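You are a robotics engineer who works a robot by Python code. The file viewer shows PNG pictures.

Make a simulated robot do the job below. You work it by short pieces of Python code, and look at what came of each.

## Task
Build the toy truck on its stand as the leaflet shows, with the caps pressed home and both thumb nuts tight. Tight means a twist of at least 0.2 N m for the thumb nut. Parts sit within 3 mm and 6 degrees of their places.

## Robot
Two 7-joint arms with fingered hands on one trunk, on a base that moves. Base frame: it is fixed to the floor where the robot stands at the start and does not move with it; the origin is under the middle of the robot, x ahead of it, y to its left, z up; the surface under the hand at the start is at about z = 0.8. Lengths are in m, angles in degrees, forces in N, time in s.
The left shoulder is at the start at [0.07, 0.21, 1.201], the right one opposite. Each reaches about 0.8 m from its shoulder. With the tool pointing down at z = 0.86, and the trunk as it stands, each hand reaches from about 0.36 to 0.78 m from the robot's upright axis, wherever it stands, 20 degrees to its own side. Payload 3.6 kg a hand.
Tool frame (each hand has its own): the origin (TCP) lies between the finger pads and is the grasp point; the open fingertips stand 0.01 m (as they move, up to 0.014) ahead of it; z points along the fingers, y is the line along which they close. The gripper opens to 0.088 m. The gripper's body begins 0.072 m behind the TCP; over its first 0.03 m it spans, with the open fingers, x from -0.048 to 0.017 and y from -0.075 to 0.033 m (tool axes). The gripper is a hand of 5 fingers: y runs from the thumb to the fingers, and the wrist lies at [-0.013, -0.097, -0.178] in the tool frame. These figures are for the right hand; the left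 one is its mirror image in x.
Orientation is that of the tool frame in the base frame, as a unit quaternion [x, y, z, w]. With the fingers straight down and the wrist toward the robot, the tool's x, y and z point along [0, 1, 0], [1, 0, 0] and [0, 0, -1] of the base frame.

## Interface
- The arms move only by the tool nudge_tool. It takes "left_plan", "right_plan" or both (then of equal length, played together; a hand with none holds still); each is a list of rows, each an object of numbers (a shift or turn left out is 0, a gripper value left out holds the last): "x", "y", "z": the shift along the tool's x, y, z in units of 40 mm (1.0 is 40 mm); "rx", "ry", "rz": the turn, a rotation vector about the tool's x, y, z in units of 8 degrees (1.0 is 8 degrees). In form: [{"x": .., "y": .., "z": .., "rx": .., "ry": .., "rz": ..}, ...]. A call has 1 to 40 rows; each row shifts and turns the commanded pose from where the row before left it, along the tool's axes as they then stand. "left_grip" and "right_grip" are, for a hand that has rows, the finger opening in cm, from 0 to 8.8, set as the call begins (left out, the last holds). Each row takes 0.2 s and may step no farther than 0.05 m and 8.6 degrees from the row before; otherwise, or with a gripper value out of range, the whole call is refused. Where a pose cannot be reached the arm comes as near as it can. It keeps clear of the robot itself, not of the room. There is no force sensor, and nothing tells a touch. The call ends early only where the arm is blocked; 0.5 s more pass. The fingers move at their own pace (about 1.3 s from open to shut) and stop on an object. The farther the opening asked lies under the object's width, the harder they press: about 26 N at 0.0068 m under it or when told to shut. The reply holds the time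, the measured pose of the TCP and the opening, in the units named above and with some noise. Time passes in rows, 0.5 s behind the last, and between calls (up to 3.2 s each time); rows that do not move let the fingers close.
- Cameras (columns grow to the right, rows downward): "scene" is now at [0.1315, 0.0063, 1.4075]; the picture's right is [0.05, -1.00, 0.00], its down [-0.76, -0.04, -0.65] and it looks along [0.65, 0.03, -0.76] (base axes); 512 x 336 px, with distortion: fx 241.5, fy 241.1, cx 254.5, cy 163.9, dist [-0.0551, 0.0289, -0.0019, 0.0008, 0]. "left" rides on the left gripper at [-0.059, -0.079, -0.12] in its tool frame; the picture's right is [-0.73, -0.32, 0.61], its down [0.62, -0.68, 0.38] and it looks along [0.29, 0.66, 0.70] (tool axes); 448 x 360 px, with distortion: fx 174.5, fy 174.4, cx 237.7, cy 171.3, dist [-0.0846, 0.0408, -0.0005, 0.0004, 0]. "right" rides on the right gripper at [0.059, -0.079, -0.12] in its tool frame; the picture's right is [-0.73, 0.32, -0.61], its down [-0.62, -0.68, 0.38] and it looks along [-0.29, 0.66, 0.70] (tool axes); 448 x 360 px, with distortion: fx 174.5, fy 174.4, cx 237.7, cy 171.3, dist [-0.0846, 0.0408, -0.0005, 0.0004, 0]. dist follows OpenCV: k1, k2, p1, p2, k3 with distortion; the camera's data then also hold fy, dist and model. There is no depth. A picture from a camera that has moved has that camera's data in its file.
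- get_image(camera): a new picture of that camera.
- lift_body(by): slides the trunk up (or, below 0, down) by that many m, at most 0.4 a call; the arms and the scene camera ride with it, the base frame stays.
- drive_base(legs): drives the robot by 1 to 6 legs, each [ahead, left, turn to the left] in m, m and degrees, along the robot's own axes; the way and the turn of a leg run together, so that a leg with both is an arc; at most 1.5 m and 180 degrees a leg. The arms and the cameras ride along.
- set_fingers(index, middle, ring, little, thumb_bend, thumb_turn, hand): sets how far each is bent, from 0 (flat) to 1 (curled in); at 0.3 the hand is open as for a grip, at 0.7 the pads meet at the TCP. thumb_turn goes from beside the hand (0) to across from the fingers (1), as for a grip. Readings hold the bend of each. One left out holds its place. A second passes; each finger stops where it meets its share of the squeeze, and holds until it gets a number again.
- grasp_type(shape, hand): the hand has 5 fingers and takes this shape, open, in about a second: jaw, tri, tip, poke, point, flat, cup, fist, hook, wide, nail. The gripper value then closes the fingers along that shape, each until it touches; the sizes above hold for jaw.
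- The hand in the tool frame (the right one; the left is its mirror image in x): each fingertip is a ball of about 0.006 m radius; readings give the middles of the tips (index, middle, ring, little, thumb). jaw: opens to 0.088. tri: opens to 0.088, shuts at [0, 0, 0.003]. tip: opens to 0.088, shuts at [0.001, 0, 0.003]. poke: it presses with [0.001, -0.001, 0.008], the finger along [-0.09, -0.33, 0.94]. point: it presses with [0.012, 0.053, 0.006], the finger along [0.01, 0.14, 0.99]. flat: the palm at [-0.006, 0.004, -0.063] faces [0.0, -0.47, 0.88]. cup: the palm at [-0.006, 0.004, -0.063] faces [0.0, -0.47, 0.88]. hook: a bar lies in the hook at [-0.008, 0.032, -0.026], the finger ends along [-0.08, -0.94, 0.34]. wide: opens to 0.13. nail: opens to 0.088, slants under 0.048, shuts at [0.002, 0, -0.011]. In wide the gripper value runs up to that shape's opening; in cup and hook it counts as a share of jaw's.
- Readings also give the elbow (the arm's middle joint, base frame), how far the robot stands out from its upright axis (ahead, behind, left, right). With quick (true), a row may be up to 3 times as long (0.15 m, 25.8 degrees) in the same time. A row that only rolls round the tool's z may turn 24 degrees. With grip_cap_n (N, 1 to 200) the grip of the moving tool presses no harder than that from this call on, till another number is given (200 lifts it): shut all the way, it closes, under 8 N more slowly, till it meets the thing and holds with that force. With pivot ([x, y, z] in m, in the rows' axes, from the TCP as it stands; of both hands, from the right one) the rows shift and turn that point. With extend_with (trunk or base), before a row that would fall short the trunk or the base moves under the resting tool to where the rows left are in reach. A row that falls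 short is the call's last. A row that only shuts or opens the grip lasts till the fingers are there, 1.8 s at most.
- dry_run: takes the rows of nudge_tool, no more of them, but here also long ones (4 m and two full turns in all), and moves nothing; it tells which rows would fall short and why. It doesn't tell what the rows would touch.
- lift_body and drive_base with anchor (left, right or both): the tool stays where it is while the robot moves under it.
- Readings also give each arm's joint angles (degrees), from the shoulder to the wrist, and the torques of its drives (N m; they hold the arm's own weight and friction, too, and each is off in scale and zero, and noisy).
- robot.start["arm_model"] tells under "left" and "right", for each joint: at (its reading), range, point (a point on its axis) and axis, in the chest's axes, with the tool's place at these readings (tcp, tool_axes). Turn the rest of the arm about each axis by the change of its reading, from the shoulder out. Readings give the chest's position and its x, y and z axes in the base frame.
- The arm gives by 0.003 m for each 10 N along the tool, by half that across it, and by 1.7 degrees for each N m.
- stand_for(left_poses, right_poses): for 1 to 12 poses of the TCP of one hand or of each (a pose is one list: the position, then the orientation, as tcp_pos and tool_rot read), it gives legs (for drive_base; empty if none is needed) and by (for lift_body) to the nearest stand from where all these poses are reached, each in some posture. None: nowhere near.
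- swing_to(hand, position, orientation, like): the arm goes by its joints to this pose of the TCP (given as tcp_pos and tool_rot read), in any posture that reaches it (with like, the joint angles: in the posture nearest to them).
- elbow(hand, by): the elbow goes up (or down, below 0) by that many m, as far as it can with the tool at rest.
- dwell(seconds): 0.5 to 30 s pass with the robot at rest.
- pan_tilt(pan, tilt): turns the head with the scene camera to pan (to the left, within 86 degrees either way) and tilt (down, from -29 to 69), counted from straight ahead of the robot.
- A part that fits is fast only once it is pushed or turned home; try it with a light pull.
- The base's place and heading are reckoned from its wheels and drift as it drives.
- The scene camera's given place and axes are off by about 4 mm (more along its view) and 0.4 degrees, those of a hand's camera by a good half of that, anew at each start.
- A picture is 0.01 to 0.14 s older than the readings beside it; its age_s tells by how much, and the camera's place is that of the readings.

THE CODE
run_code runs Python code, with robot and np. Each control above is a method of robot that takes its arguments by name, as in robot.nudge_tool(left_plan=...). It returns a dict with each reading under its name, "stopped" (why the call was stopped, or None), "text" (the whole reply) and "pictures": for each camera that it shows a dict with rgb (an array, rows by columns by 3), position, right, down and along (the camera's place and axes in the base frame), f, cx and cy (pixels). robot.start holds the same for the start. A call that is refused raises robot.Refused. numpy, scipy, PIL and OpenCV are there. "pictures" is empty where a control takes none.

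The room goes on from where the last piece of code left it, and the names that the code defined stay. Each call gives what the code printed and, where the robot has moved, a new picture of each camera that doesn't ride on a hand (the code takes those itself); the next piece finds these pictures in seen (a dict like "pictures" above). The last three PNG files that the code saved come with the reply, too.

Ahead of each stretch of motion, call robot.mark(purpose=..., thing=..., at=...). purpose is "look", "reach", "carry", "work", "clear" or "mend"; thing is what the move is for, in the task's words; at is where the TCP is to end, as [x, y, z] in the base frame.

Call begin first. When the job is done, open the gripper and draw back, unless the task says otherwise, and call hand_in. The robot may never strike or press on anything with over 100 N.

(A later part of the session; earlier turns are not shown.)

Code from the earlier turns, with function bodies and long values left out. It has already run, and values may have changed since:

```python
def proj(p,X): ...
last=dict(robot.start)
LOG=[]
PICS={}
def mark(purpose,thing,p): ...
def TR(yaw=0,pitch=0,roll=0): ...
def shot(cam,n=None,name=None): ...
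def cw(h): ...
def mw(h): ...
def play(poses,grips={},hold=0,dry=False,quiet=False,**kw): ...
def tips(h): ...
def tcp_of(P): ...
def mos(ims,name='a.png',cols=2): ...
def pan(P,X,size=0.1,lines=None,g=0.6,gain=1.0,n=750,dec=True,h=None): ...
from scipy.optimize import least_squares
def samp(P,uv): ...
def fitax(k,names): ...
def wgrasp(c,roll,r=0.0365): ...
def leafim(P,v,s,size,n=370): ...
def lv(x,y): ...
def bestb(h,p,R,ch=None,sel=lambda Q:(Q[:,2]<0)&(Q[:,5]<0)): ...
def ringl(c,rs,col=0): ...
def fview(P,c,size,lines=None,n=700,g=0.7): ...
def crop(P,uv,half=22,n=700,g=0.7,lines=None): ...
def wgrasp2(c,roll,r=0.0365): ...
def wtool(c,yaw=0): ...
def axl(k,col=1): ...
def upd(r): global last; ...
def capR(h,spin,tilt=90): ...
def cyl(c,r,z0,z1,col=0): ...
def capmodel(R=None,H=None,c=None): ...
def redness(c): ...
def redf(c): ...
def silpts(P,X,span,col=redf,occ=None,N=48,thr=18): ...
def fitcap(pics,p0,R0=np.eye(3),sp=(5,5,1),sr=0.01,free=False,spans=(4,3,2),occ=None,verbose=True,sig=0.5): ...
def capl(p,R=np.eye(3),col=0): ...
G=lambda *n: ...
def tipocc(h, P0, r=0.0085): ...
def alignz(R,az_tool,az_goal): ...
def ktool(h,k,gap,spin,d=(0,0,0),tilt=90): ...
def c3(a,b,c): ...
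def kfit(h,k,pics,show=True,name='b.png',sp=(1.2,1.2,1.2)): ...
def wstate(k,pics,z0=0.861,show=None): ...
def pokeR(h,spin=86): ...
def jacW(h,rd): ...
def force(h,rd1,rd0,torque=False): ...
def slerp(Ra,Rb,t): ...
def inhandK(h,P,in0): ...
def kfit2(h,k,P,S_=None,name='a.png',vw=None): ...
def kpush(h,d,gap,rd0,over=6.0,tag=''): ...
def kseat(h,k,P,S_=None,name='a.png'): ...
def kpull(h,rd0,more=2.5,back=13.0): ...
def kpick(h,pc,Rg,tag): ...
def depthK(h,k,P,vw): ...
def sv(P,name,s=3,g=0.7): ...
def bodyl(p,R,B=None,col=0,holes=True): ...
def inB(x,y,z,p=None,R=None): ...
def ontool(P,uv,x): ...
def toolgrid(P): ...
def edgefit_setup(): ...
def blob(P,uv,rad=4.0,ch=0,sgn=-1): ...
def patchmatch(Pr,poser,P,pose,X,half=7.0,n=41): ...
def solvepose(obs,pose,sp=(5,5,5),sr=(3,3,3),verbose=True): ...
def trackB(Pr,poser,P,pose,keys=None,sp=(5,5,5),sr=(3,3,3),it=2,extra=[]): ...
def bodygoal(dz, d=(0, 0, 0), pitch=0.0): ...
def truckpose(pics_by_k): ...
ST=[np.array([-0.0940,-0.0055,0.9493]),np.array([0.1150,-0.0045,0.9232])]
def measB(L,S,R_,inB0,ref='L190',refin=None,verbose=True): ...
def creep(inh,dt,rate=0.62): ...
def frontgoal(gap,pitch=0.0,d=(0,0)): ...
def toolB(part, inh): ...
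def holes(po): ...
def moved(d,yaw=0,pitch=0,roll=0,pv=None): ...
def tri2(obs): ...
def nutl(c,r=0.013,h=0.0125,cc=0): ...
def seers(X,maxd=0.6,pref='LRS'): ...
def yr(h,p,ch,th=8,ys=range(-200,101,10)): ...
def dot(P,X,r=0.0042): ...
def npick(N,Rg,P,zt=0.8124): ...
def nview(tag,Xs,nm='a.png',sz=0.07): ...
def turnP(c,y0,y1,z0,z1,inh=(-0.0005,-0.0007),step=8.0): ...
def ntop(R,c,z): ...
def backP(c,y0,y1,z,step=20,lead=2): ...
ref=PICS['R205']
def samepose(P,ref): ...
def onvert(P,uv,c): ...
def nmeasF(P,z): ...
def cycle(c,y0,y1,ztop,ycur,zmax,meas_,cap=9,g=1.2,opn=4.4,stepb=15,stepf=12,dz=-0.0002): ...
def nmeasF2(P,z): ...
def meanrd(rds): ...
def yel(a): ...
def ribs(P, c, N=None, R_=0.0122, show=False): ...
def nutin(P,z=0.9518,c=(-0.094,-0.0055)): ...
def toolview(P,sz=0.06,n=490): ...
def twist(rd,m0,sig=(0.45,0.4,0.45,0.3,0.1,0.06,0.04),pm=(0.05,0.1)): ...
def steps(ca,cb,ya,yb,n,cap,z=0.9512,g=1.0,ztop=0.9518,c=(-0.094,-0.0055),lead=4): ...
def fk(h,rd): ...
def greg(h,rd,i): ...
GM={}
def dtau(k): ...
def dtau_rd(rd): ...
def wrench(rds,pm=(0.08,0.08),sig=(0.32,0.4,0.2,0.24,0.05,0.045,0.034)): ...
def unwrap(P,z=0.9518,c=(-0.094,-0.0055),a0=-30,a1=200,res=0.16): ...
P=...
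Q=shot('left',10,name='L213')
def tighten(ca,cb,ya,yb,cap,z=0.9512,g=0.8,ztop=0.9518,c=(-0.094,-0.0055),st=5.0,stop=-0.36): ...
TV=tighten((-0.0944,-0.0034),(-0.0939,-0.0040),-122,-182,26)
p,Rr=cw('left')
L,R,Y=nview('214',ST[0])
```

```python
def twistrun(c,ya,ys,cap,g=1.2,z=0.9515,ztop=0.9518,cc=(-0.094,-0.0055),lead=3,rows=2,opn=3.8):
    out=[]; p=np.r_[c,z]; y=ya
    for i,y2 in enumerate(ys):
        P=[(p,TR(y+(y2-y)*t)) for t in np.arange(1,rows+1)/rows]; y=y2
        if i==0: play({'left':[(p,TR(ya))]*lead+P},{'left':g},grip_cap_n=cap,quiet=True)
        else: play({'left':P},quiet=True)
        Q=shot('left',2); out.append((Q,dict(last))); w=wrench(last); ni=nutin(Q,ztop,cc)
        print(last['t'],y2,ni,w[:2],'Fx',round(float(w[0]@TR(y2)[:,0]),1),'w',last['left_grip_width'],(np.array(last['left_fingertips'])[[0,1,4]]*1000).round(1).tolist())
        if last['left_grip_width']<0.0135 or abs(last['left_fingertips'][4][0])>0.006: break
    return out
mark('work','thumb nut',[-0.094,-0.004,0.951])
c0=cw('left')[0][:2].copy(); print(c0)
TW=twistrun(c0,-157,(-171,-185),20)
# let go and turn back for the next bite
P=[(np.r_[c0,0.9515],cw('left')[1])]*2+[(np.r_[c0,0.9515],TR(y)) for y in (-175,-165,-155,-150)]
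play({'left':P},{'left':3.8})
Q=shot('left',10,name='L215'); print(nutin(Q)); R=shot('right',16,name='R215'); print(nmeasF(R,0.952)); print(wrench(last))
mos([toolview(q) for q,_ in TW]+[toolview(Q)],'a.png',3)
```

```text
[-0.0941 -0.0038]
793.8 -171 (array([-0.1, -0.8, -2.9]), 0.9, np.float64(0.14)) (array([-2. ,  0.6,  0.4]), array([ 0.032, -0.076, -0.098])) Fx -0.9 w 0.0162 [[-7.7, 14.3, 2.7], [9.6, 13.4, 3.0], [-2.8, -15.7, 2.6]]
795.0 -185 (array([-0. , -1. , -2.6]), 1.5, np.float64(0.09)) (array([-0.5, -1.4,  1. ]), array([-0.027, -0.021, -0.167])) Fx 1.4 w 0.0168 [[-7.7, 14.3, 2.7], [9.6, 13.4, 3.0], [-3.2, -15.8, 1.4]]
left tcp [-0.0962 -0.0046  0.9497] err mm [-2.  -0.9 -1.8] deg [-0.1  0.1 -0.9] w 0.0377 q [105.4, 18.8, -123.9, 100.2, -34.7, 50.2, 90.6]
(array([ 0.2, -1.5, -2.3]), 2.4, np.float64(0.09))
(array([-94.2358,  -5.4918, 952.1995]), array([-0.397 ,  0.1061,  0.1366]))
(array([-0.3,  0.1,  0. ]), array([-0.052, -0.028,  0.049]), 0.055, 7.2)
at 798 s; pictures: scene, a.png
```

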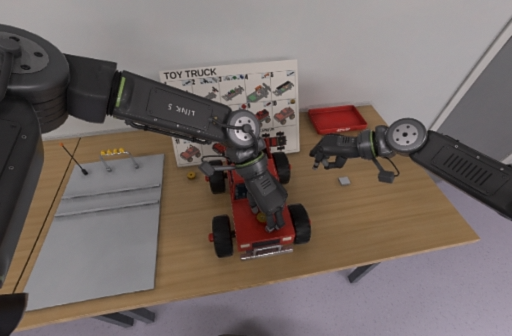

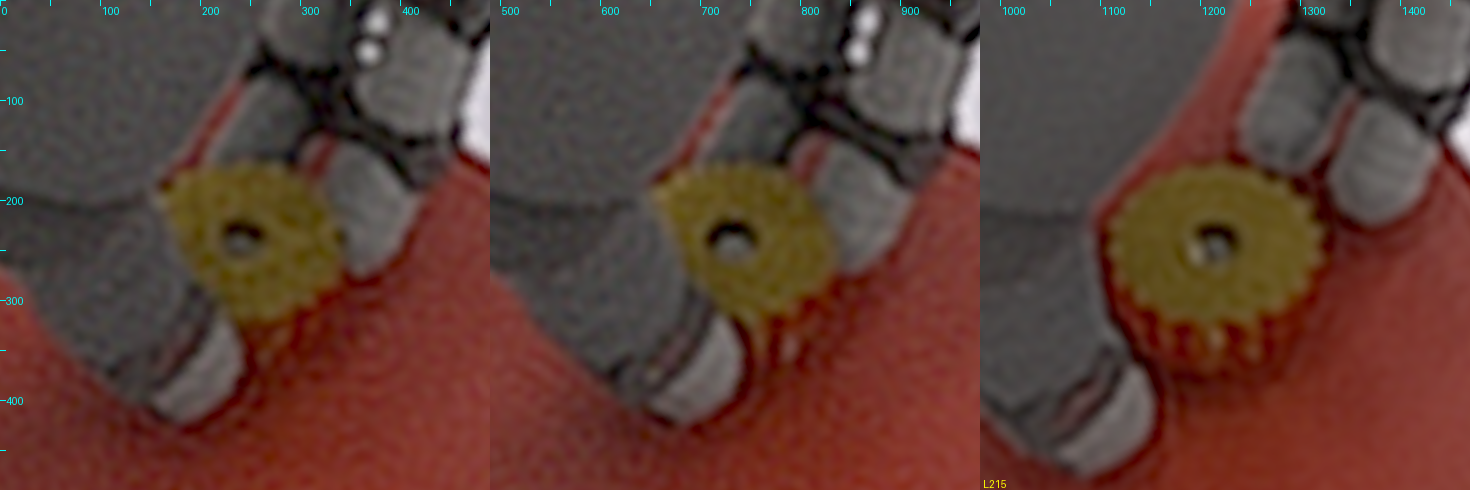

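```python
for h in ('left','right'):
    prev=None
    for x in LOG:
        if h+'_fingertips' not in x: continue
        T=(np.array(x[h+'_fingertips'])*1000).round(1); key=(x[h+'_shape'],round(x[h+'_grip_width']*500))
        if key!=prev and x[h+'_grip_width']<0.03 and x[h+'_shape'] in('tri','jaw','tip') and x['t']<672:
            print(h[0],x['t'],x[h+'_shape'],round(x[h+'_grip_width']*1000,1),T[[0,1,2,4]].tolist(),x[h+'_bend'])
        prev=key
print(robot.start.keys())
```

```text
.3 [[-4.9, 8.6, 2.6], [8.2, 10.5, 3.6], [21.8, -3.7, -54.8], [2.2, -8.6, 3.4]] [0.67, 0.67, 1.0, 1.0, 0.69, 1.0]
l 36.0 tri 4.2 [[-3.8, 9.3, 2.3], [5.7, 10.0, 3.2], [21.8, -3.7, -54.8], [2.2, -8.6, 3.4]] [0.67, 0.67, 1.0, 1.0, 0.69, 1.0]
l 37.5 tri 18.5 [[-7.4, 15.3, 3.4], [7.6, 15.9, 3.6], [21.1, -5.6, -48.0], [-0.5, -16.2, 3.5]] [0.62, 0.61, 0.96, 0.98, 0.62, 1.0]
l 42.6 tri 25.5 [[-7.5, 20.2, 3.7], [6.8, 20.2, 3.2], [21.1, -6.0, -47.4], [0.2, -20.5, 3.8]] [0.57, 0.58, 0.95, 0.96, 0.59, 1.0]
l 46.0 tri 5.4 [[-7.6, 9.2, 3.0], [4.3, 10.6, 2.3], [20.6, -5.9, -51.4], [-0.3, -9.4, 2.3]] [0.67, 0.66, 0.99, 1.0, 0.67, 1.0]
l 56.6 tri 19.8 [[-7.8, 16.0, 2.7], [7.7, 16.2, 3.9], [20.8, -5.9, -49.0], [-0.4, -17.1, 1.9]] [0.61, 0.61, 0.97, 0.99, 0.61, 1.0]
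l 144.1 tri 22.3 [[-7.2, 15.9, 2.7], [8.5, 15.7, 2.9], [20.8, -5.3, -54.7], [0.0, -18.6, 2.2]] [0.61, 0.61, 1.0, 1.0, 0.58, 1.0]
l 149.7 tri 0.1 [[-8.5, 1.3, 2.6], [7.0, 0.1, 2.2], [21.3, -5.5, -52.3], [-1.0, -0.4, 0.2]] [0.71, 0.72, 1.0, 1.0, 0.7, 1.0]
l 152.8 tri 14.8 [[-7.1, 13.3, 3.7], [7.8, 12.8, 3.3], [20.2, -6.2, -47.6], [-0.2, -14.4, 2.2]] [0.64, 0.64, 0.95, 0.96, 0.63, 1.0]
l 155.8 tri 22.4 [[-7.7, 17.3, 2.8], [6.5, 17.2, 2.5], [21.4, -6.9, -49.5], [-0.5, -18.4, 2.0]] [0.6, 0.6, 0.97, 0.98, 0.6, 1.0]
l 160.5 tri 20.4 [[-6.4, 15.9, 3.2], [7.5, 16.5, 2.7], [21.3, -3.9, -55.6], [-1.5, -18.3, 3.2]] [0.61, 0.61, 1.0, 1.0, 0.6, 1.0]
l 168.2 tri 28.5 [[-7.1, 19.1, 2.6], [8.6, 17.6, 2.6], [21.1, -3.9, -52.9], [0.2, -21.6, 2.0]] [0.58, 0.59, 1.0, 1.0, 0.57, 1.0]
l 172.3 tri 22.5 [[-7.4, 17.8, 3.1], [7.3, 14.8, 2.5], [20.1, -5.7, -49.7], [0.4, -15.7, 1.9]] [0.59, 0.62, 0.97, 0.98, 0.6, 1.0]
l 173.5 tri 18.7 [[-7.1, 14.8, 2.5], [8.6, 10.6, 2.1], [21.3, -5.1, -54.5], [0.4, -9.5, 1.5]] [0.62, 0.66, 1.0, 1.0, 0.63, 1.0]
l 177.8 tri 25.0 [[-7.7, 17.6, 2.8], [7.5, 19.1, 3.1], [21.4, -6.3, -47.9], [-0.2, -18.9, 2.9]] [0.59, 0.58, 0.95, 0.96, 0.59, 1.0]
l 185.8 tri 14.9 [[-6.8, 13.9, 3.6], [6.7, 13.3, 2.9], [20.5, -5.8, -48.8], [-0.5, -11.8, 2.2]] [0.63, 0.63, 0.97, 0.98, 0.63, 1.0]
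l 186.8 tri 9.2 [[-7.1, 7.6, 1.1], [7.5, 4.7, 1.5], [19.9, -4.1, -54.2], [-0.6, -0.8, -1.1]] [0.7, 0.71, 1.0, 1.0, 0.75, 1.0]
l 191.8 tri 0.0 [[-7.0, 4.3, 3.3], [8.3, 1.3, 2.9], [21.0, -3.0, -55.0], [-0.6, -0.5, 2.3]] [0.7, 0.71, 1.0, 1.0, 0.7, 1.0]
l 206.7 tip 8.6 [[-2.3, 8.0, 3.5], [7.4, -3.4, -45.0], [21.4, -5.5, -51.2], [0.2, -10.7, 1.5]] [0.66, 0.97, 0.98, 0.99, 0.66, 1.0]
l 218.4 tip 0.0 [[-0.8, 7.2, 4.0], [6.5, -3.0, -43.8], [20.9, -6.7, -49.3], [-0.2, -7.0, 3.0]] [0.67, 0.96, 0.97, 0.99, 0.7, 1.0]
l 253.1 tip 19.1 [[0.0, 17.8, 3.1], [8.3, -3.0, -40.4], [21.2, -5.5, -46.7], [0.7, -20.4, 2.5]] [0.58, 0.93, 0.95, 0.96, 0.6, 1.0]
l 254.8 tip 26.5 [[-0.8, 21.5, 4.0], [8.3, -3.0, -40.4], [21.2, -5.5, -46.7], [0.2, -20.8, 2.9]] [0.56, 0.93, 0.95, 0.96, 0.58, 1.0]
l 476.8 tri 14.1 [[-8.0, 12.3, 4.1], [6.6, 13.2, 2.6], [19.9, -6.3, -50.5], [0.6, -14.4, 1.9]] [0.64, 0.63, 0.99, 0.99, 0.63, 1.0]
l 484.7 tri 15.2 [[-8.1, 12.4, 2.9], [8.3, 13.8, 2.6], [20.8, -4.3, -55.1], [-0.6, -14.3, 2.2]] [0.64, 0.64, 1.0, 1.0, 0.63, 1.0]
l 488.2 tri 14.3 [[-7.3, 11.7, 3.7], [6.6, 13.2, 2.1], [20.8, -4.3, -55.1], [-0.2, -15.1, 2.2]] [0.64, 0.63, 1.0, 1.0, 0.62, 1.0]
l 490.5 tri 15.3 [[-7.3, 11.9, 3.5], [7.6, 12.6, 2.7], [20.8, -4.3, -55.1], [-0.2, -15.1, 2.2]] [0.65, 0.64, 1.0, 1.0, 0.62, 1.0]
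l 494.5 tri 8.9 [[-7.6, 4.2, 0.9], [10.0, 7.9, 1.0], [20.8, -4.3, -55.1], [-8.6, 1.3, -2.7]] [0.71, 0.7, 1.0, 1.0, 0.68, 0.98]
l 498.4 tri 0.2 [[-6.9, 0.9, 3.1], [8.1, -6.2, -3.4], [20.8, -4.3, -55.1], [-1.0, 7.2, -3.7]] [0.71, 0.75, 1.0, 1.0, 0.79, 1.0]
l 514.2 tri 25.7 [[-7.0, 18.1, 3.6], [6.7, 18.9, 2.2], [20.9, -5.4, -47.4], [-0.3, -19.3, 2.2]] [0.59, 0.58, 0.95, 0.96, 0.58, 1.0]
l 516.1 tri 15.1 [[-7.5, 12.4, 3.4], [6.9, 10.9, 2.3], [20.5, -6.6, -51.8], [-0.2, -16.0, 2.2]] [0.64, 0.65, 1.0, 1.0, 0.61, 1.0]
l 517.5 tri 14.6 [[-7.5, 12.4, 3.4], [6.5, 11.6, 4.9], [20.7, -5.0, -55.5], [-1.5, -17.0, 1.9]] [0.65, 0.65, 1.0, 1.0, 0.61, 1.0]
l 524.0 tri 27.0 [[-7.5, 19.8, 4.0], [6.8, 20.9, 3.3], [21.4, -5.7, -46.7], [0.0, -22.0, 2.9]] [0.57, 0.57, 0.95, 0.96, 0.58, 1.0]
l 526.7 tri 12.9 [[-8.2, 11.3, 4.2], [6.7, 11.1, 3.8], [21.4, -5.7, -46.7], [-0.2, -17.2, 2.9]] [0.63, 0.65, 0.95, 0.96, 0.62, 1.0]
l 528.4 tri 14.2 [[-8.1, 11.7, 2.3], [6.8, 9.2, 3.2], [21.5, -4.5, -54.3], [-0.3, -16.7, 2.1]] [0.64, 0.66, 1.0, 1.0, 0.62, 1.0]
l 534.8 tri 12.4 [[-7.0, 11.3, 4.0], [6.8, 9.2, 3.2], [21.5, -4.5, -54.3], [0.4, -16.1, 3.0]] [0.65, 0.67, 1.0, 1.0, 0.62, 1.0]
l 548.9 tri 26.6 [[-6.4, 18.8, 4.2], [7.2, 19.9, 3.1], [21.2, -5.9, -45.8], [1.0, -19.9, 3.0]] [0.58, 0.58, 0.95, 0.96, 0.58, 1.0]
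r 93.6 tri 0.0 [[5.3, -0.4, 1.9], [-7.9, -7.7, -1.9], [-20.7, -3.9, -53.8], [-1.1, 7.4, -2.2]] [0.71, 0.75, 1.0, 1.0, 0.7, 1.0]
r 255.8 tri 28.7 [[6.8, 20.6, 1.7], [-7.4, 14.3, 0.7], [-20.7, -5.0, -54.6], [-1.1, -21.9, 2.3]] [0.58, 0.64, 1.0, 1.0, 0.59, 1.0]
r 258.1 tri 7.1 [[7.1, 9.4, 2.3], [-7.2, 7.7, 3.1], [-21.3, -4.1, -55.1], [2.3, -2.7, -1.2]] [0.68, 0.69, 1.0, 1.0, 0.68, 1.0]
r 263.6 tri 6.8 [[7.1, 9.4, 2.3], [-7.1, 7.6, 2.7], [-21.3, -4.1, -55.1], [2.9, -2.0, -0.5]] [0.68, 0.69, 1.0, 1.0, 0.68, 1.0]
r 264.6 tri 7.0 [[7.1, 9.4, 2.3], [-7.1, 7.6, 2.7], [-21.3, -4.1, -55.1], [2.9, -2.0, -0.5]] [0.68, 0.7, 1.0, 1.0, 0.68, 1.0]
r 265.9 tri 5.7 [[7.1, 9.4, 2.3], [-7.1, 7.6, 2.7], [-21.3, -4.1, -55.1], [3.0, -2.2, -0.4]] [0.68, 0.7, 1.0, 1.0, 0.69, 1.0]
r 267.1 tri 4.9 [[7.2, 8.3, 3.0], [-6.6, 5.6, 3.2], [-21.3, -4.1, -55.1], [1.7, -1.7, 0.3]] [0.69, 0.7, 1.0, 1.0, 0.69, 1.0]
r 273.9 tri 26.8 [[7.0, 20.3, 3.8], [-8.1, 20.9, 4.9], [-21.4, -6.3, -46.7], [-0.4, -21.0, 3.0]] [0.57, 0.56, 0.95, 0.96, 0.58, 1.0]
r 275.5 tri 27.1 [[7.0, 20.3, 3.8], [-8.1, 20.9, 4.9], [-21.4, -6.3, -46.7], [-0.4, -21.0, 3.0]] [0.57, 0.56, 0.95, 0.96, 0.58, 1.0]
r 277.0 tri 17.4 [[7.0, 14.4, 2.7], [-7.1, 13.7, 3.0], [-21.2, -6.3, -50.6], [0.6, -17.5, 2.9]] [0.62, 0.63, 0.98, 0.99, 0.61, 1.0]
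r 277.7 tri 16.9 [[7.0, 14.4, 2.7], [-7.9, 14.1, 3.1], [-19.9, -4.5, -54.3], [0.6, -17.5, 2.9]] [0.63, 0.63, 1.0, 1.0, 0.61, 1.0]
r 284.0 tri 0.1 [[6.8, 1.7, 3.7], [-6.7, 1.9, 3.0], [-20.6, -5.1, -50.9], [0.0, -2.9, 2.7]] [0.7, 0.71, 0.99, 1.0, 0.7, 1.0]
r 552.3 tri 15.2 [[7.9, 12.3, 3.1], [-6.8, 13.1, 3.1], [-20.9, -6.3, -52.2], [-0.3, -15.0, 1.6]] [0.64, 0.64, 0.99, 1.0, 0.62, 1.0]
r 563.8 tri 14.8 [[8.7, 11.7, 3.5], [-7.9, 12.9, 2.4], [-21.6, -3.8, -55.1], [-0.1, -14.5, 1.7]] [0.64, 0.64, 1.0, 1.0, 0.62, 1.0]
r 565.5 tri 15.2 [[7.9, 11.5, 3.4], [-7.7, 12.1, 3.6], [-21.6, -3.8, -55.1], [-0.1, -14.5, 1.7]] [0.65, 0.65, 1.0, 1.0, 0.63, 1.0]
r 567.0 tri 14.9 [[8.8, 12.4, 2.9], [-7.5, 12.6, 3.4], [-21.6, -3.8, -55.1], [-0.1, -14.5, 1.7]] [0.65, 0.64, 1.0, 1.0, 0.62, 1.0]
r 576.5 tri 28.4 [[7.2, 20.1, 2.8], [-6.7, 20.0, 3.3], [-20.7, -6.1, -46.4], [-0.5, -20.6, 1.5]] [0.57, 0.57, 0.95, 0.96, 0.57, 1.0]
r 580.0 tri 15.6 [[6.7, 12.5, 2.8], [-7.5, 12.8, 2.0], [-21.5, -4.8, -53.9], [-0.6, -14.9, 2.2]] [0.63, 0.64, 1.0, 1.0, 0.62, 1.0]
r 596.5 tri 14.3 [[8.0, 11.6, 2.8], [-8.0, 11.8, 3.0], [-20.4, -4.9, -55.0], [0.4, -15.1, 3.8]] [0.64, 0.65, 1.0, 1.0, 0.63, 1.0]
r 600.3 tri 15.0 [[7.0, 11.1, 1.9], [-8.1, 11.2, 1.6], [-20.4, -4.9, -55.0], [0.3, -15.8, 3.1]] [0.66, 0.66, 1.0, 1.0, 0.63, 1.0]
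r 601.6 tri 14.6 [[8.1, 12.3, 1.9], [-8.0, 13.1, 3.2], [-20.4, -4.9, -55.0], [-0.3, -15.0, 3.2]] [0.65, 0.65, 1.0, 1.0, 0.63, 1.0]
r 606.1 tri 25.9 [[6.4, 18.8, 3.7], [-8.0, 19.4, 3.7], [-21.2, -6.1, -45.7], [0.0, -20.1, 3.6]] [0.59, 0.58, 0.95, 0.96, 0.59, 1.0]
dict_keys(['stopped', 'text', 't', 'left_tcp_pos', 'left_tool_rot', 'left_grip_width', 'left_shape', 'left_bend', 'left_fingertips', 'left_joint angles', 'left_joint torques', 'left_elbow', 'right_tcp_pos', 'right_tool_rot', 'right_grip_width', 'right_shape', 'right_bend', 'right_fingertips', 'right_joint angles', 'right_joint torques', 'right_elbow', 'trunk travel left (down, up)', 'robot x, y, heading', 'stands out', 'chest position', 'chest axes', 'head pan, tilt', 'pictures', 'arm_model'])
at 798 s; pictures: none, as the robot has not moved
```

```python
mark('look','thumb nut',[-0.094,-0.004,0.949])
Rr=TR(-150); c1=np.array([-0.0934,-0.0034])
play({'left':[(np.r_[c1,0.9527],Rr)]*4},{'left':1.2},grip_cap_n=9,quiet=True)
def rep(tag=''):
    Q=shot('left',2); w=wrench(last); uv=blob(Q,proj(Q,np.array([-0.094,-0.004,0.9518])).ravel(),3,1,-1)[0]
    print(tag,last['t'],w[:2],'z',round(mw('left')[0][2]*1000,1),nutin(Q),'w',last['left_grip_width'],(np.array(last['left_fingertips'])[[0,1,4]]*1000).round(1).tolist()); return Q
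Qs_=[rep('closed')]
play({'left':[(np.r_[c1,0.9502],Rr),(np.r_[c1,0.9477],Rr)]},quiet=True); Qs_.append(rep('pushed'))
for i in range(3):
    upd(robot.dwell(seconds=0.5)); Qs_.append(rep('hold'))
def rawview(P):
    uv=proj(PICS['L215'],tcp_of(PICS['L215'])[0]).ravel(); return crop(P,uv,32,n=490)
mos([rawview(q) for q in Qs_],'a.png',3)
```

```text
closed 799.0 (array([-0.5, -0.1,  0.2]), array([ 0.016, -0.01 , -0.005])) z 948.9 (array([-0.1, -0.2, -2.7]), 1.8, np.float64(0.08)) w 0.0195 [[-6.2, 15.2, 2.4], [7.7, 15.1, 3.3], [0.2, -15.5, 1.6]]
pushed 799.9 (array([-0.2, -0.7, -5.3]), array([-0.029, -0.004, -0.022])) z 947.1 (array([-0.6, -0.8, -4.5]), 5.5, np.float64(0.06)) w 0.0195 [[-6.2, 15.2, 2.4], [7.7, 15.1, 3.3], [0.2, -15.5, 1.6]]
hold 800.4 (array([-0. , -0.7, -5.5]), array([-0.023, -0.003,  0.01 ])) z 947.1 (array([-0.6, -0.6, -4.5]), 1.8, np.float64(0.17)) w 0.0195 [[-6.2, 15.2, 2.4], [7.7, 15.1, 3.3], [0.2, -15.5, 1.6]]
hold 800.9 (array([ 0.1, -1.1, -5.4]), array([-0.024,  0.004, -0.018])) z 947.1 (array([-0.6, -0.9, -4.5]), 6.9, np.float64(0.04)) w 0.0195 [[-6.2, 15.2, 2.4], [7.7, 15.1, 3.3], [0.2, -15.5, 1.6]]
hold 801.4 (array([-0. , -1.1, -5. ]), array([-0.016, -0.031, -0.017])) z 947.0 (array([-0.6, -0.7, -4.6]), 2.1, np.float64(0.08)) w 0.0196 [[-6.2, 15.2, 2.4], [7.7, 15.1, 3.3], [0.2, -15.5, 1.6]]
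at 801 s; pictures: scene, a.png
```

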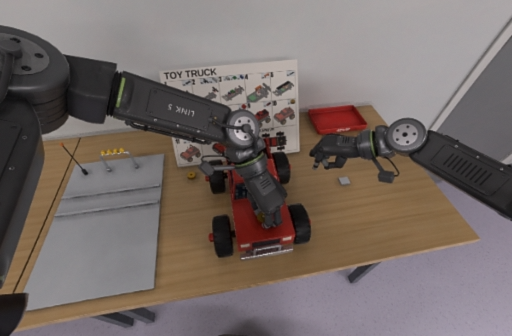

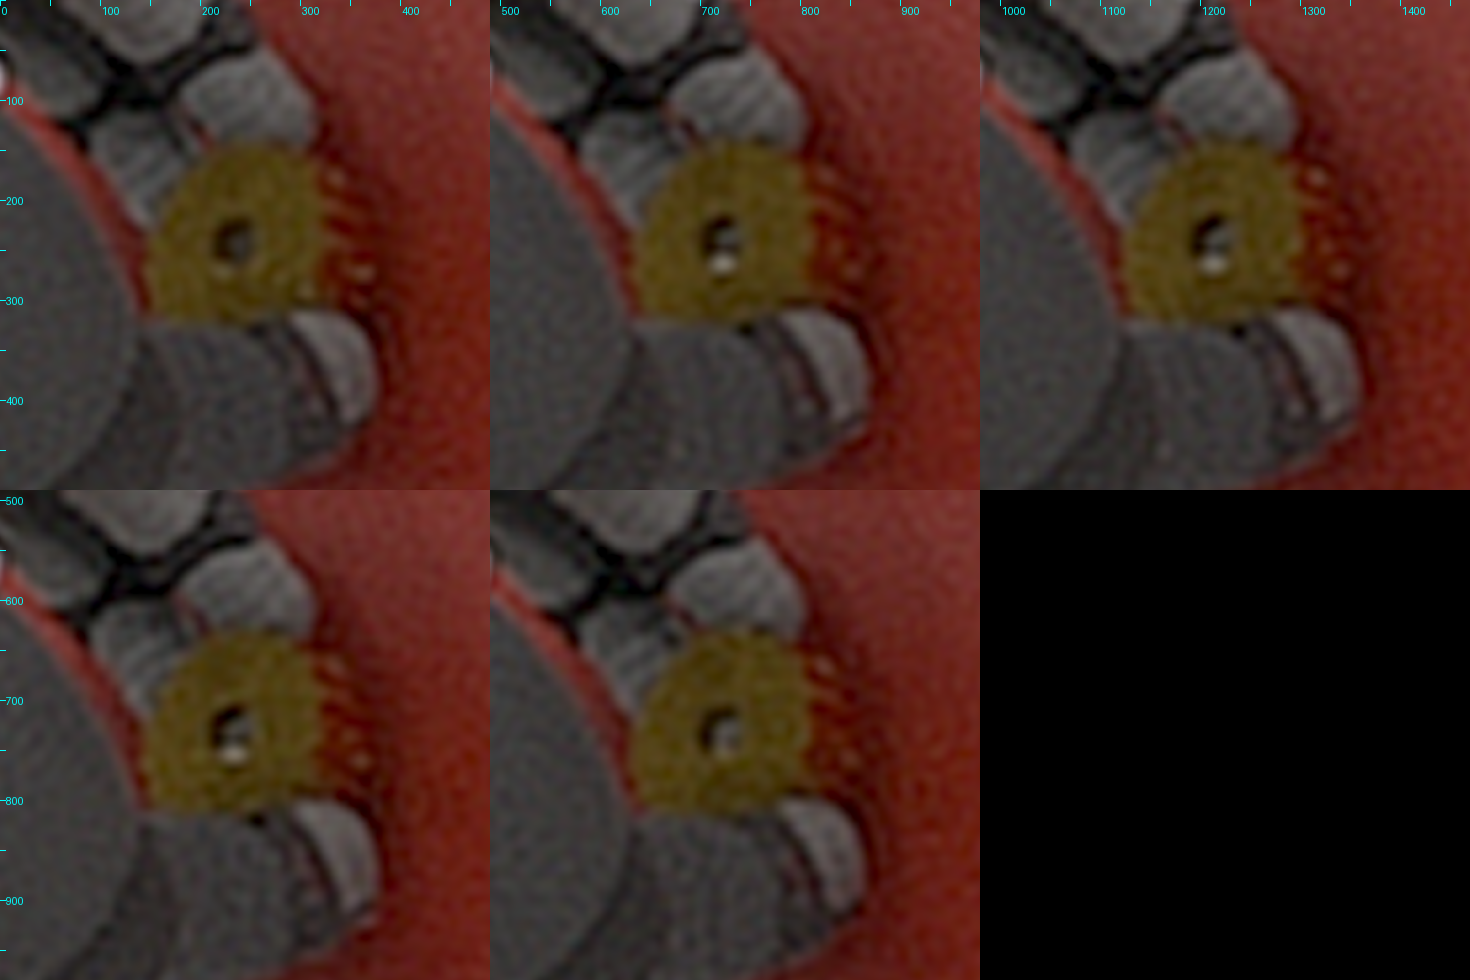

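```python
def shiftpx(A,B,uv,half=5,rng=2.5):
    g=np.arange(-half,half+0.01,0.5); GX,GY=np.meshgrid(g,g); U=np.c_[GX.ravel(),GY.ravel()]+uv
    a=samp(A,U)
    def f(x): return (samp(B,U+x[:2])*x[2]-a).ravel()
    r=least_squares(f,[0,0,1.0],diff_step=None,x_scale=[1,1,0.1]); return r.x[:2].round(2)
A_=Qs_[0]; B_=dict(Qs_[1]); B_['rgb']=np.mean([q['rgb'] for q in Qs_[1:]],0)
uv0=proj(PICS['L215'],tcp_of(PICS['L215'])[0]).ravel(); k=64/489
for nm,xy,hf in (('thumb',(345,360),6),('index',(275,85),5),('middle',(120,150),5),('nut rim',(315,235),5),('nut left',(150,265),3)):
    print(nm,shiftpx(A_,B_,uv0-32+np.array(xy)*k,hf))
pt,Rt=tcp_of(A_); print('1 mm up:',proj(A_,pt+[0,0,0.001]).ravel()-proj(A_,pt).ravel(),'1 mm x',proj(A_,pt+Rt[:,0]*0.001).ravel()-proj(A_,pt).ravel(),'1 mm y',proj(A_,pt+Rt[:,1]*0.001).ravel()-proj(A_,pt).ravel())
```

```text
thumb [0.01 0.02]
index [-0.01 -0.  ]
middle [-0.02  0.02]
nut rim [-0.45 -0.05]
nut left [-0.28 -0.03]
1 mm up: [-0.6884 -0.3003] 1 mm x [-0.8439  0.6488] 1 mm y [-0.3807 -0.9153]
at 801 s; pictures: none, as the robot has not moved
```

```python
for z in (0.9447,0.9417):
    play({'left':[(np.r_[c1,z],Rr)]},quiet=True); Q=rep('push %.4f'%z); Qs_.append(Q)
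    print([(nm,shiftpx(A_,Q,uv0-32+np.array(xy)*k,hf).tolist()) for nm,xy,hf in (('thumb',(345,360),6),('index',(275,85),5),('nut rim',(315,235),5),('nut left',(150,265),3))])
    if wrench(last)[0][2]>-7: break
R=shot('right',8,name='R216')
mos([rawview(A_),rawview(Q),pan(samepose(R,ref),ST[0],0.07,n=490),pan(samepose(PICS['R215'],ref),ST[0],0.07,n=490)],'a.png',2); print(nmeasF(R,0.952))
```

```text
push 0.9447 801.9 (array([ -0.5,  -1.6, -12.6]), array([-0.032,  0.04 , -0.02 ])) z 947.8 (array([-0.2, -0.2, -4.8]), 7.4, np.float64(0.07)) w 0.0201 [[-6.2, 15.2, 2.4], [7.7, 15.1, 3.3], [0.2, -15.5, 1.6]]
[('thumb', [-0.47, 0.02]), ('index', [-0.01, -0.01]), ('nut rim', [-1.22, -0.09]), ('nut left', [-0.76, -0.04])]
push 0.9417 806.0 (array([ -0.9,  -2.2, -19.2]), array([-0.025,  0.038, -0.076])) z 947.5 (array([-0.3, -0.1, -5. ]), 5.1, np.float64(0.08)) w 0.0206 [[-6.2, 15.2, 2.4], [7.7, 15.1, 3.3], [0.2, -15.5, 1.6]]
[('thumb', [-0.45, 0.11]), ('index', [-0.02, 0.01]), ('nut rim', [-1.48, -0.27]), ('nut left', [-0.68, -0.09])]
(array([-93.7511,  -5.5092, 952.0068]), array([ 0.4481, -0.122 , -0.3686]))
at 806 s; pictures: scene, a.png
```

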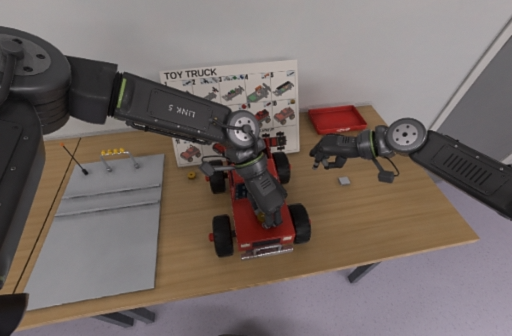

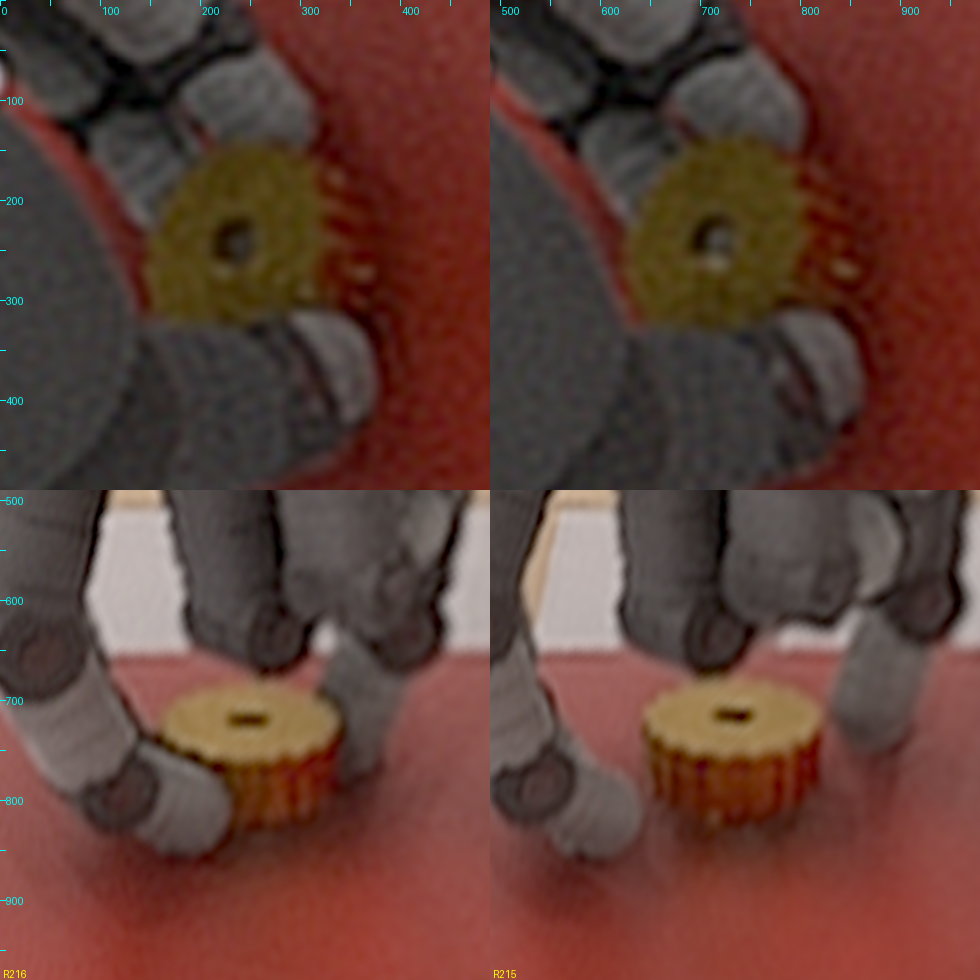

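```python
mark('work','thumb nut',[-0.094,-0.004,0.951])
P=[(np.r_[c1,0.9465],Rr),(np.r_[c1,0.9512],Rr)]+[(np.r_[c1+[0,-0.0002*i],0.9518],TR(y)) for i,y in enumerate((-155,-160,-165,-170))]
play({'left':P},quiet=True); rds=[dict(last)]
for i in range(4): rds.append(upd(robot.dwell(seconds=0.5)))
for r in rds: print(wrench(r)[:2],dtau_rd(r).round(2))
print('mean',wrench(rds)); Q=rep('twist9')
print([(nm,shiftpx(A_,Q,uv0-32+np.array(xy)*k,hf).tolist()) for nm,xy,hf in (('thumb',(345,360),6),('index',(275,85),5),('middle',(120,150),5))])
mos([rawview(A_),rawview(Q)],'a.png',2)
```

```text
(array([-0.6, -0.5,  1.3]), array([ 0.021,  0.017, -0.184])) [-0.45 -0.16  0.89  0.08  0.14  0.13 -0.12]
(array([-0.3, -0.2,  0.7]), array([-0.061, -0.011, -0.065])) [ 0.13  0.88  0.42  0.49  0.07 -0.03 -0.09]
(array([-0.4, -0.2,  0.8]), array([-0.031, -0.001, -0.127])) [-0.17  0.53  0.56  0.39  0.08  0.07 -0.11]
(array([-0.2, -0. ,  1. ]), array([-0.014, -0.011, -0.117])) [ 0.15  0.23  0.43  0.3   0.05  0.09 -0.09]
(array([-0.5, -0. ,  1. ]), array([-0.006, -0.029, -0.107])) [ 0.05  0.27  0.54  0.45  0.06  0.1  -0.07]
mean (array([-0.5, -0.1,  1. ]), array([-0.043, -0.021, -0.107]), 0.041, 10.6)
twist9 809.7 (array([-0.5, -0. ,  1. ]), array([-0.006, -0.029, -0.107])) z 950.0 (array([-0.9,  0.7, -2. ]), 4.1, np.float64(0.13)) w 0.0191 [[-7.4, 15.4, 2.7], [7.9, 13.8, 2.9], [-0.3, -16.2, 2.6]]
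[('thumb', [0.12, -0.45]), ('index', [-0.28, -0.4]), ('middle', [-0.28, 0.93])]
at 810 s; pictures: scene, a.png
```

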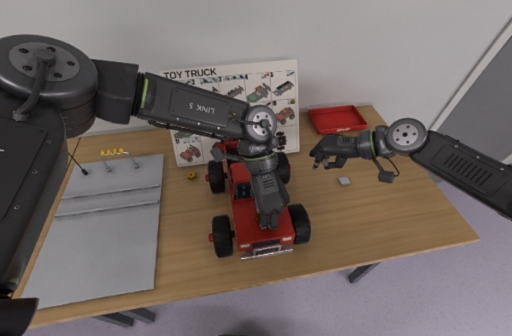

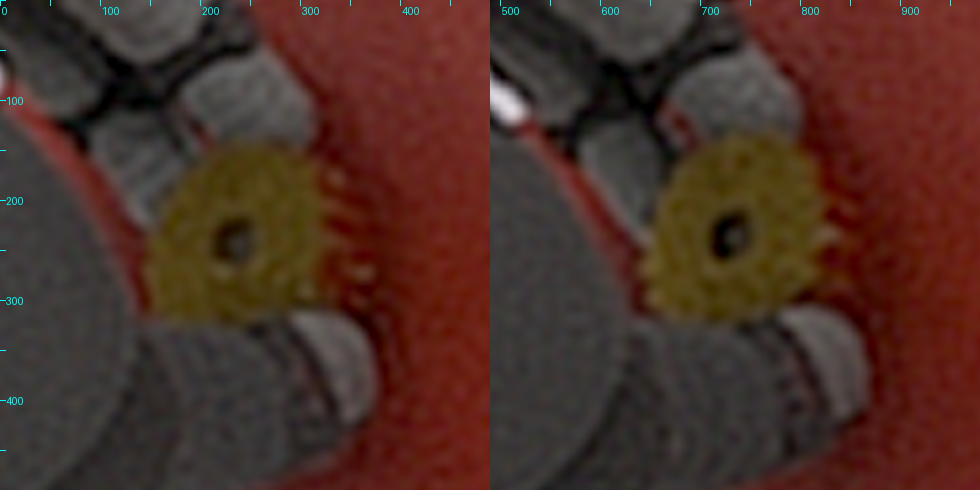

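```python
GMs={'left':GM}
def fitG(h):
    LG=[x for x in LOG if h+'_joint torques' in x and 'chest axes' in x]
    Qs=np.array([x[h+'_joint angles'] for x in LG]); Ts=np.array([x[h+'_joint torques'] for x in LG]); out={}
    for i in range(7):
        A=np.array([np.r_[greg(h,x,i),1,0] for x in LG]); s=[0.4,0.4,0.3,0.3,0.08,0.08,0.04][i]
        r=least_squares(lambda c:np.r_[(A@c-Ts[:,i])/s,c*0.02],np.zeros(A.shape[1]),loss='cauchy'); out[i]=r.x
    return out
GMs['right']=fitG('right')
def dtau_h(h,rd): return np.array(rd[h+'_joint torques'])-np.array([np.r_[greg(h,rd,i),1,0]@GMs[h][i] for i in range(7)])
def wr(h,rds,pm=0.08,pz=2.,sig=(0.32,0.4,0.2,0.24,0.05,0.045,0.034)):
    if isinstance(rds,dict): rds=[rds]
    s=np.array(sig); s=np.sqrt(s**2*0.8/len(rds)+s**2*0.2)
    J=jacW(h,rds[-1]); dt=np.mean([dtau_h(h,r) for r in rds],0)
    A=np.r_[J/s[:,None],np.diag([1/30,1/30,1/30,1/pm,1/pm,1/pz])]; b=np.r_[dt/s,np.zeros(6)]
    x=np.linalg.lstsq(A,b,rcond=None)[0]; return x[:3].round(1),x[3:].round(2)
for h,t0,t1 in (('left',470,550),('right',550,612)):
    for x in LOG:
        if t0<x.get('t',0)<t1 and h+'_joint torques' in x: print(h[0],x['t'],x[h+'_shape'],round(x[h+'_grip_width']*1000,1),*wr(h,x,0.2,0.2))
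```

```text
l 473.7 tri 32.7 [-0.3  0.2  0.3] [-0.08 -0.   -0.09]
l 475.2 tri 32.7 [ 0.6 -0.2 -0.9] [0.08 0.08 0.02]
l 476.8 tri 14.1 [ 0.3  0.1 -0.3] [-0.03  0.05  0.03]
l 477.9 tri 14.6 [-1.3  0.2  0.9] [-0.13 -0.   -0.07]
l 482.6 tri 14.7 [ 0.5  0.3 -0.4] [-0.11 -0.01 -0.08]
l 483.5 tri 14.7 [0.1 0.7 0.1] [ 0.09  0.04 -0.11]
l 484.7 tri 15.2 [ 0.2 -6.5  0.9] [ 0.29  0.03 -0.01]
l 488.2 tri 14.3 [-0.3  0.8 -0.5] [ 0.01 -0.07  0.07]
l 489.3 tri 14.8 [-0.  -1.  -0.7] [ 0.14 -0.03  0.13]
l 490.5 tri 15.3 [ 0.5 -2.4  0. ] [ 0.16  0.04 -0.11]
l 491.7 tri 15.3 [ 1.1 -2.1 -1.9] [ 0.17 -0.01  0.05]
l 494.5 tri 8.9 [-11.7  -5.    5.3] [0.06 0.   0.25]
l 498.4 tri 0.2 [0.7 1.  2.5] [ 0.03  0.02 -0.02]
l 499.5 fingers 3.1 [-0.6  0.3  2.7] [0.04 0.   0.08]
l 500.4 fingers 3.8 [-0.6  0.   1.7] [0.02 0.01 0.02]
l 502.8 fingers 4.3 [ 0.4 -0.3 -0.2] [-0.04  0.07 -0.06]
l 504.4 poke 0.1 [-0.7  1.3  0.1] [-0.23 -0.14  0.05]
l 506.5 poke 0.1 [-1.7 -6.9  0.3] [-0.06 -0.13  0.11]
l 507.9 poke 0.1 [  0.7 -16.1  -0.3] [-0.15 -0.06 -0.02]
l 509.0 poke 0.1 [  0.8 -26.4  -2.2] [0.2  0.05 0.03]
l 510.5 poke 0.1 [-0.5  1.5  0.1] [-0.26 -0.01 -0.08]
l 511.4 tri 79.1 [-0.5  0.4  0.5] [-0.02 -0.07  0.06]
l 514.2 tri 25.7 [ 0.3 -0.2 -0.3] [-0.09 -0.04 -0.03]
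l 516.1 tri 15.1 [-1.7 -1.3  0.1] [ 0.07 -0.01  0.04]
l 517.5 tri 14.6 [-1.5  7.   0.3] [ 0.05 -0.05  0.13]
l 524.0 tri 27.0 [-0.4  0.   0.3] [0.04 0.07 0.02]
l 525.4 tri 30.2 [ 1.  -0.5 -1.4] [ 0.07 -0.04  0.04]
l 526.7 tri 12.9 [-0.6  0.2 -0.3] [-0.03 -0.1  -0.02]
l 528.4 tri 14.2 [-1.1  0.6  2.4] [-0.06  0.15 -0.03]
l 529.7 tri 13.9 [ 0.1 -0.8  0. ] [ 0.15 -0.    0.12]
l 534.8 tri 12.4 [ 0.5 -0.4 -0.6] [ 0.04  0.05 -0.06]
l 535.7 tri 12.4 [ 0.6 -0.8 -0.7] [ 0.06 -0.01  0.04]
l 537.2 tri 12.6 [ 0.6 -1.  -0.2] [0.17 0.04 0.04]
l 538.7 tri 12.9 [ 0.7 -7.7  0.2] [0.32 0.04 0.03]
l 539.7 tri 13.0 [-1.1 -9.5  0.8] [-0.08 -0.01 -0.  ]
l 541.4 tri 12.5 [-0.5  7.4 -1.4] [-0.28  0.04 -0.06]
l 542.3 tri 12.4 [ 0.7  6.2 -1.3] [ 0.02  0.04 -0.07]
l 548.9 tri 26.6 [ 0.9 -0.3 -0.8] [ 0.01  0.1  -0.01]
r 550.3 tri 33.2 [ 0.2  1.2 -1. ] [-0.02 -0.07 -0.05]
r 552.3 tri 15.2 [-0.   0.   0.1] [-0.   -0.01  0.05]
r 554.1 tri 15.2 [0.4 0.1 1.1] [-0.21  0.18  0.1 ]
r 561.0 tri 15.6 [ 0.1 -0.4 -0.2] [ 0.03 -0.01 -0.02]
r 563.8 tri 14.8 [ 0.5  1.9 -2.3] [ 0.18 -0.07 -0.01]
r 565.5 tri 15.2 [ 0.3 13.2 -1.4] [-0.07  0.05 -0.03]
r 567.0 tri 14.9 [-2.4  1.2 -3.2] [ 0.21 -0.06  0.06]
r 568.1 tri 14.2 [ 1.3 -4.2 -1.1] [0.12 0.06 0.19]
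r 576.5 tri 28.4 [-0.3 -0.4  1.6] [-0.12 -0.02 -0.03]
r 577.9 tri 28.4 [ 0.3  0.6 -1.1] [ 0.12  0.02 -0.02]
r 580.0 tri 15.6 [-0.2  0.  -0.2] [ 0.   -0.06 -0.02]
r 581.7 tri 15.1 [ 0.3 -0.5  1.4] [-0.1   0.08  0.12]
r 590.0 tri 15.9 [ 0.5 -0.1 -0.6] [0.07 0.1  0.11]
r 592.5 tri 15.9 [ 0.  -0.1  0.3] [-0.04  0.03 -0.01]
r 594.2 tri 15.9 [ 1.  10.4 -0.6] [-0.22 -0.02 -0.07]
r 594.7 tri 15.9 [ 1.1 12.6 -1.4] [-0.15  0.03 -0.02]
r 596.5 tri 14.3 [-1.  -4.6  0.7] [ 0.19 -0.08 -0.08]
r 598.0 tri 13.9 [0.3 0.4 0.3] [-0.13  0.   -0.  ]
r 600.3 tri 15.0 [ 0.8 14.4 -2.1] [-0.28  0.04 -0.01]
r 601.6 tri 14.6 [0.3 1.4 1. ] [-0.04 -0.01  0.03]
r 606.1 tri 25.9 [ 0.1 -0.5  0.4] [0.12 0.05 0.04]
r 607.7 poke 0.0 [-0.6  0.  -0.5] [ 0.07 -0.13 -0.11]
r 610.2 poke 0.0 [-2.  29.8 -3.6] [-0.19 -0.15 -0.03]
at 810 s; pictures: none, as the robot has not moved
```

```python
c2=cw('left')[0][:2].copy()
P=[(np.r_[c2,0.9518],TR(-170))]*2+[(np.r_[c2,0.9518],TR(y)) for y in (-174,-178,-182,-186)]
play({'left':P},quiet=True,grip_cap_n=20); rds=[dict(last)]
for i in range(4):
    if abs(last['left_fingertips'][4][0])>0.006 or last['left_grip_width']<0.0135: break
    rds.append(upd(robot.dwell(seconds=0.5)))
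for r in rds: print(wrench(r)[:2],dtau_rd(r).round(2),r['left_grip_width'],(np.array(r['left_fingertips'])[[0,1,4]]*1000).round(1).tolist())
print('mean',wrench(rds)); Q=rep('twist20')
print([(nm,shiftpx(A_,Q,uv0-32+np.array(xy)*k,hf).tolist()) for nm,xy,hf in (('thumb',(345,360),6),('index',(275,85),5),('middle',(120,150),5))])
mos([rawview(A_),rawview(Q)],'a.png',2)
```

```text
(array([-0.6,  7. ,  1.2]), array([ 0.016, -0.054, -0.164])) [-0.12  1.17 -1.59  1.31 -0.31  1.48  0.12] 0.0157 [[-7.7, 15.9, 3.1], [7.5, 11.1, 1.9], [2.3, -14.5, 1.7]]
(array([-0.7,  7. ,  0.8]), array([-0.009, -0.004, -0.078])) [-0.52  1.47 -1.67  1.13 -0.2   1.43  0.16] 0.0164 [[-7.7, 15.9, 3.1], [7.5, 11.1, 1.9], [1.4, -15.0, 1.7]]
(array([-0.8,  6.3,  1.2]), array([ 0.024, -0.009, -0.077])) [-0.5   0.92 -1.37  0.91 -0.14  1.36  0.17] 0.0164 [[-7.0, 16.0, 3.2], [7.3, 12.5, 3.0], [1.4, -15.0, 1.7]]
(array([-1.1,  6.2,  0.7]), array([-0.003, -0.018, -0.073])) [-0.58  1.19 -1.45  1.21 -0.14  1.29  0.15] 0.0164 [[-7.0, 16.0, 3.2], [7.3, 12.5, 3.0], [1.4, -15.0, 1.7]]
(array([-1.4,  6.4,  0.6]), array([-0.004, -0.025, -0.044])) [-0.59  1.15 -1.52  1.37 -0.09  1.31  0.18] 0.0163 [[-7.0, 16.0, 3.2], [7.3, 12.5, 3.0], [1.4, -15.0, 1.7]]
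mean (array([-1. ,  6.6,  0.9]), array([ 0.003, -0.045, -0.088]), 0.039, 3.1)
twist20 813.6 (array([-1.4,  6.4,  0.6]), array([-0.004, -0.025, -0.044])) z 949.0 (array([-4. , -0.1, -1.7]), 5.7, np.float64(0.04)) w 0.0163 [[-7.0, 16.0, 3.2], [7.3, 12.5, 3.0], [1.4, -15.0, 1.7]]
[('thumb', [-1.36, -0.04]), ('index', [-0.28, -0.54]), ('middle', [0.46, 2.21])]
at 814 s; pictures: scene, a.png
```

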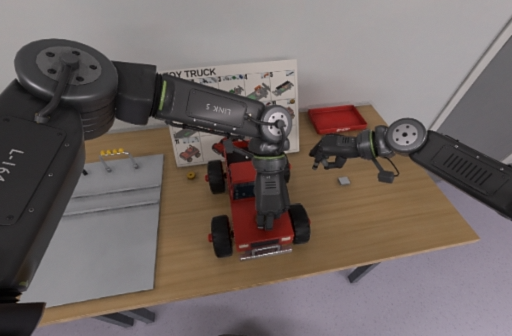

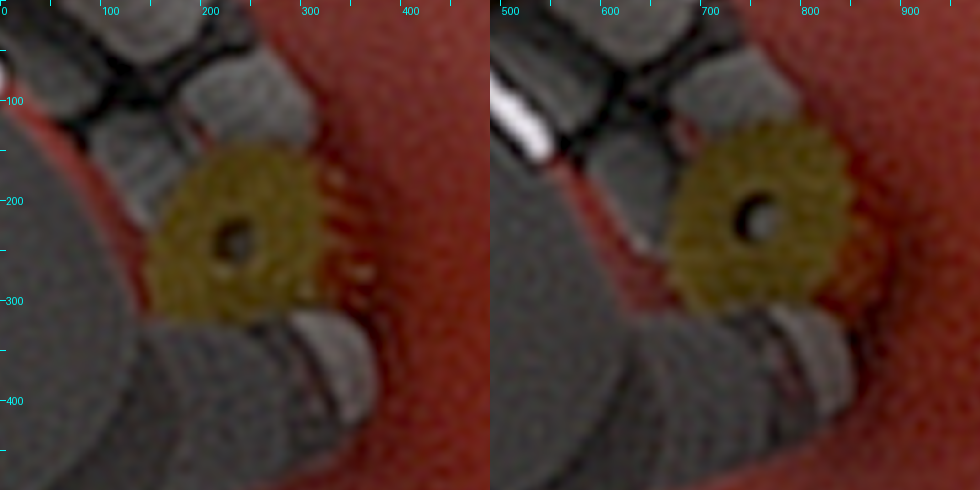

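```python
mark('work','thumb nut',[-0.094,-0.004,0.951])
c3_=np.array([-0.0932,-0.0040])
P=[(np.r_[c2,0.9518],TR(-186))]*2+[(np.r_[c3_,0.9524],TR(y)) for y in (-177,-168,-159,-152,-148)]
play({'left':P},{'left':3.6})
Q=shot('left',12,name='L217'); print(nutin(Q)); R=shot('right',16,name='R217'); print(nmeasF(R,0.952)); print(wrench(last))
```

```text
left tcp [-0.0948 -0.0048  0.9502] err mm [-1.6 -0.8 -2.2] deg [ 0.1  0.1 -0.7] w 0.0361 q [105.2, 19.5, -123.3, 100.7, -35.9, 49.4, 93.1]
(array([-1.1, -0.5, -1.4]), 1.4, np.float64(0.08))
(array([-94.4574,  -5.4845, 952.2561]), array([-1.0718,  0.282 ,  0.3352]))
(array([-0.4,  0.3, -0.7]), array([-0.066, -0.035,  0.109]), 0.055, 10.2)
at 816 s; pictures: scene
```

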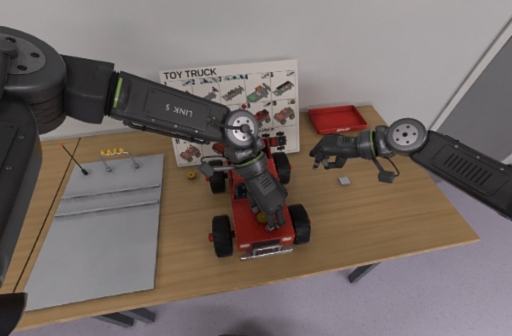

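```python
mark('look','thumb nut',[-0.094,-0.004,0.951])
rdsA=[dict(last)]+[upd(robot.dwell(seconds=0.5)) for i in range(5)]
print('after CCW',wrench(rdsA),np.mean([dtau_rd(r) for r in rdsA],0).round(3))
play({'left':[(np.r_[c3_,0.9524],TR(y)) for y in (-151,-154)]},quiet=True)
rdsB=[dict(last)]+[upd(robot.dwell(seconds=0.5)) for i in range(7)]
print('after CW',wrench(rdsB),np.mean([dtau_rd(r) for r in rdsB],0).round(3))
print([np.round(r['left_joint angles'],1).tolist() for r in (rdsA[-1],rdsB[-1])])
Q=shot('left',8,name='L218'); print(nutin(Q))
```

```text
after CCW (array([-0.5,  0.1, -0.3]), array([-0.036, -0.041,  0.025]), 0.043, 8.2) [-0.376  0.367  0.08   0.295 -0.005 -0.002  0.004]
after CW (array([-0.5,  0. , -0.2]), array([-0.034, -0.03 ,  0.016]), 0.042, 7.9) [-0.393  0.295  0.12   0.275  0.019 -0.004  0.   ]
[[105.2, 19.5, -123.3, 100.8, -35.9, 49.4, 93.1], [104.2, 18.3, -122.1, 98.5, -36.0, 53.9, 88.9]]
(array([-1.1, -0.3, -1.1]), 1.2, np.float64(0.1))
at 823 s; pictures: scene
```

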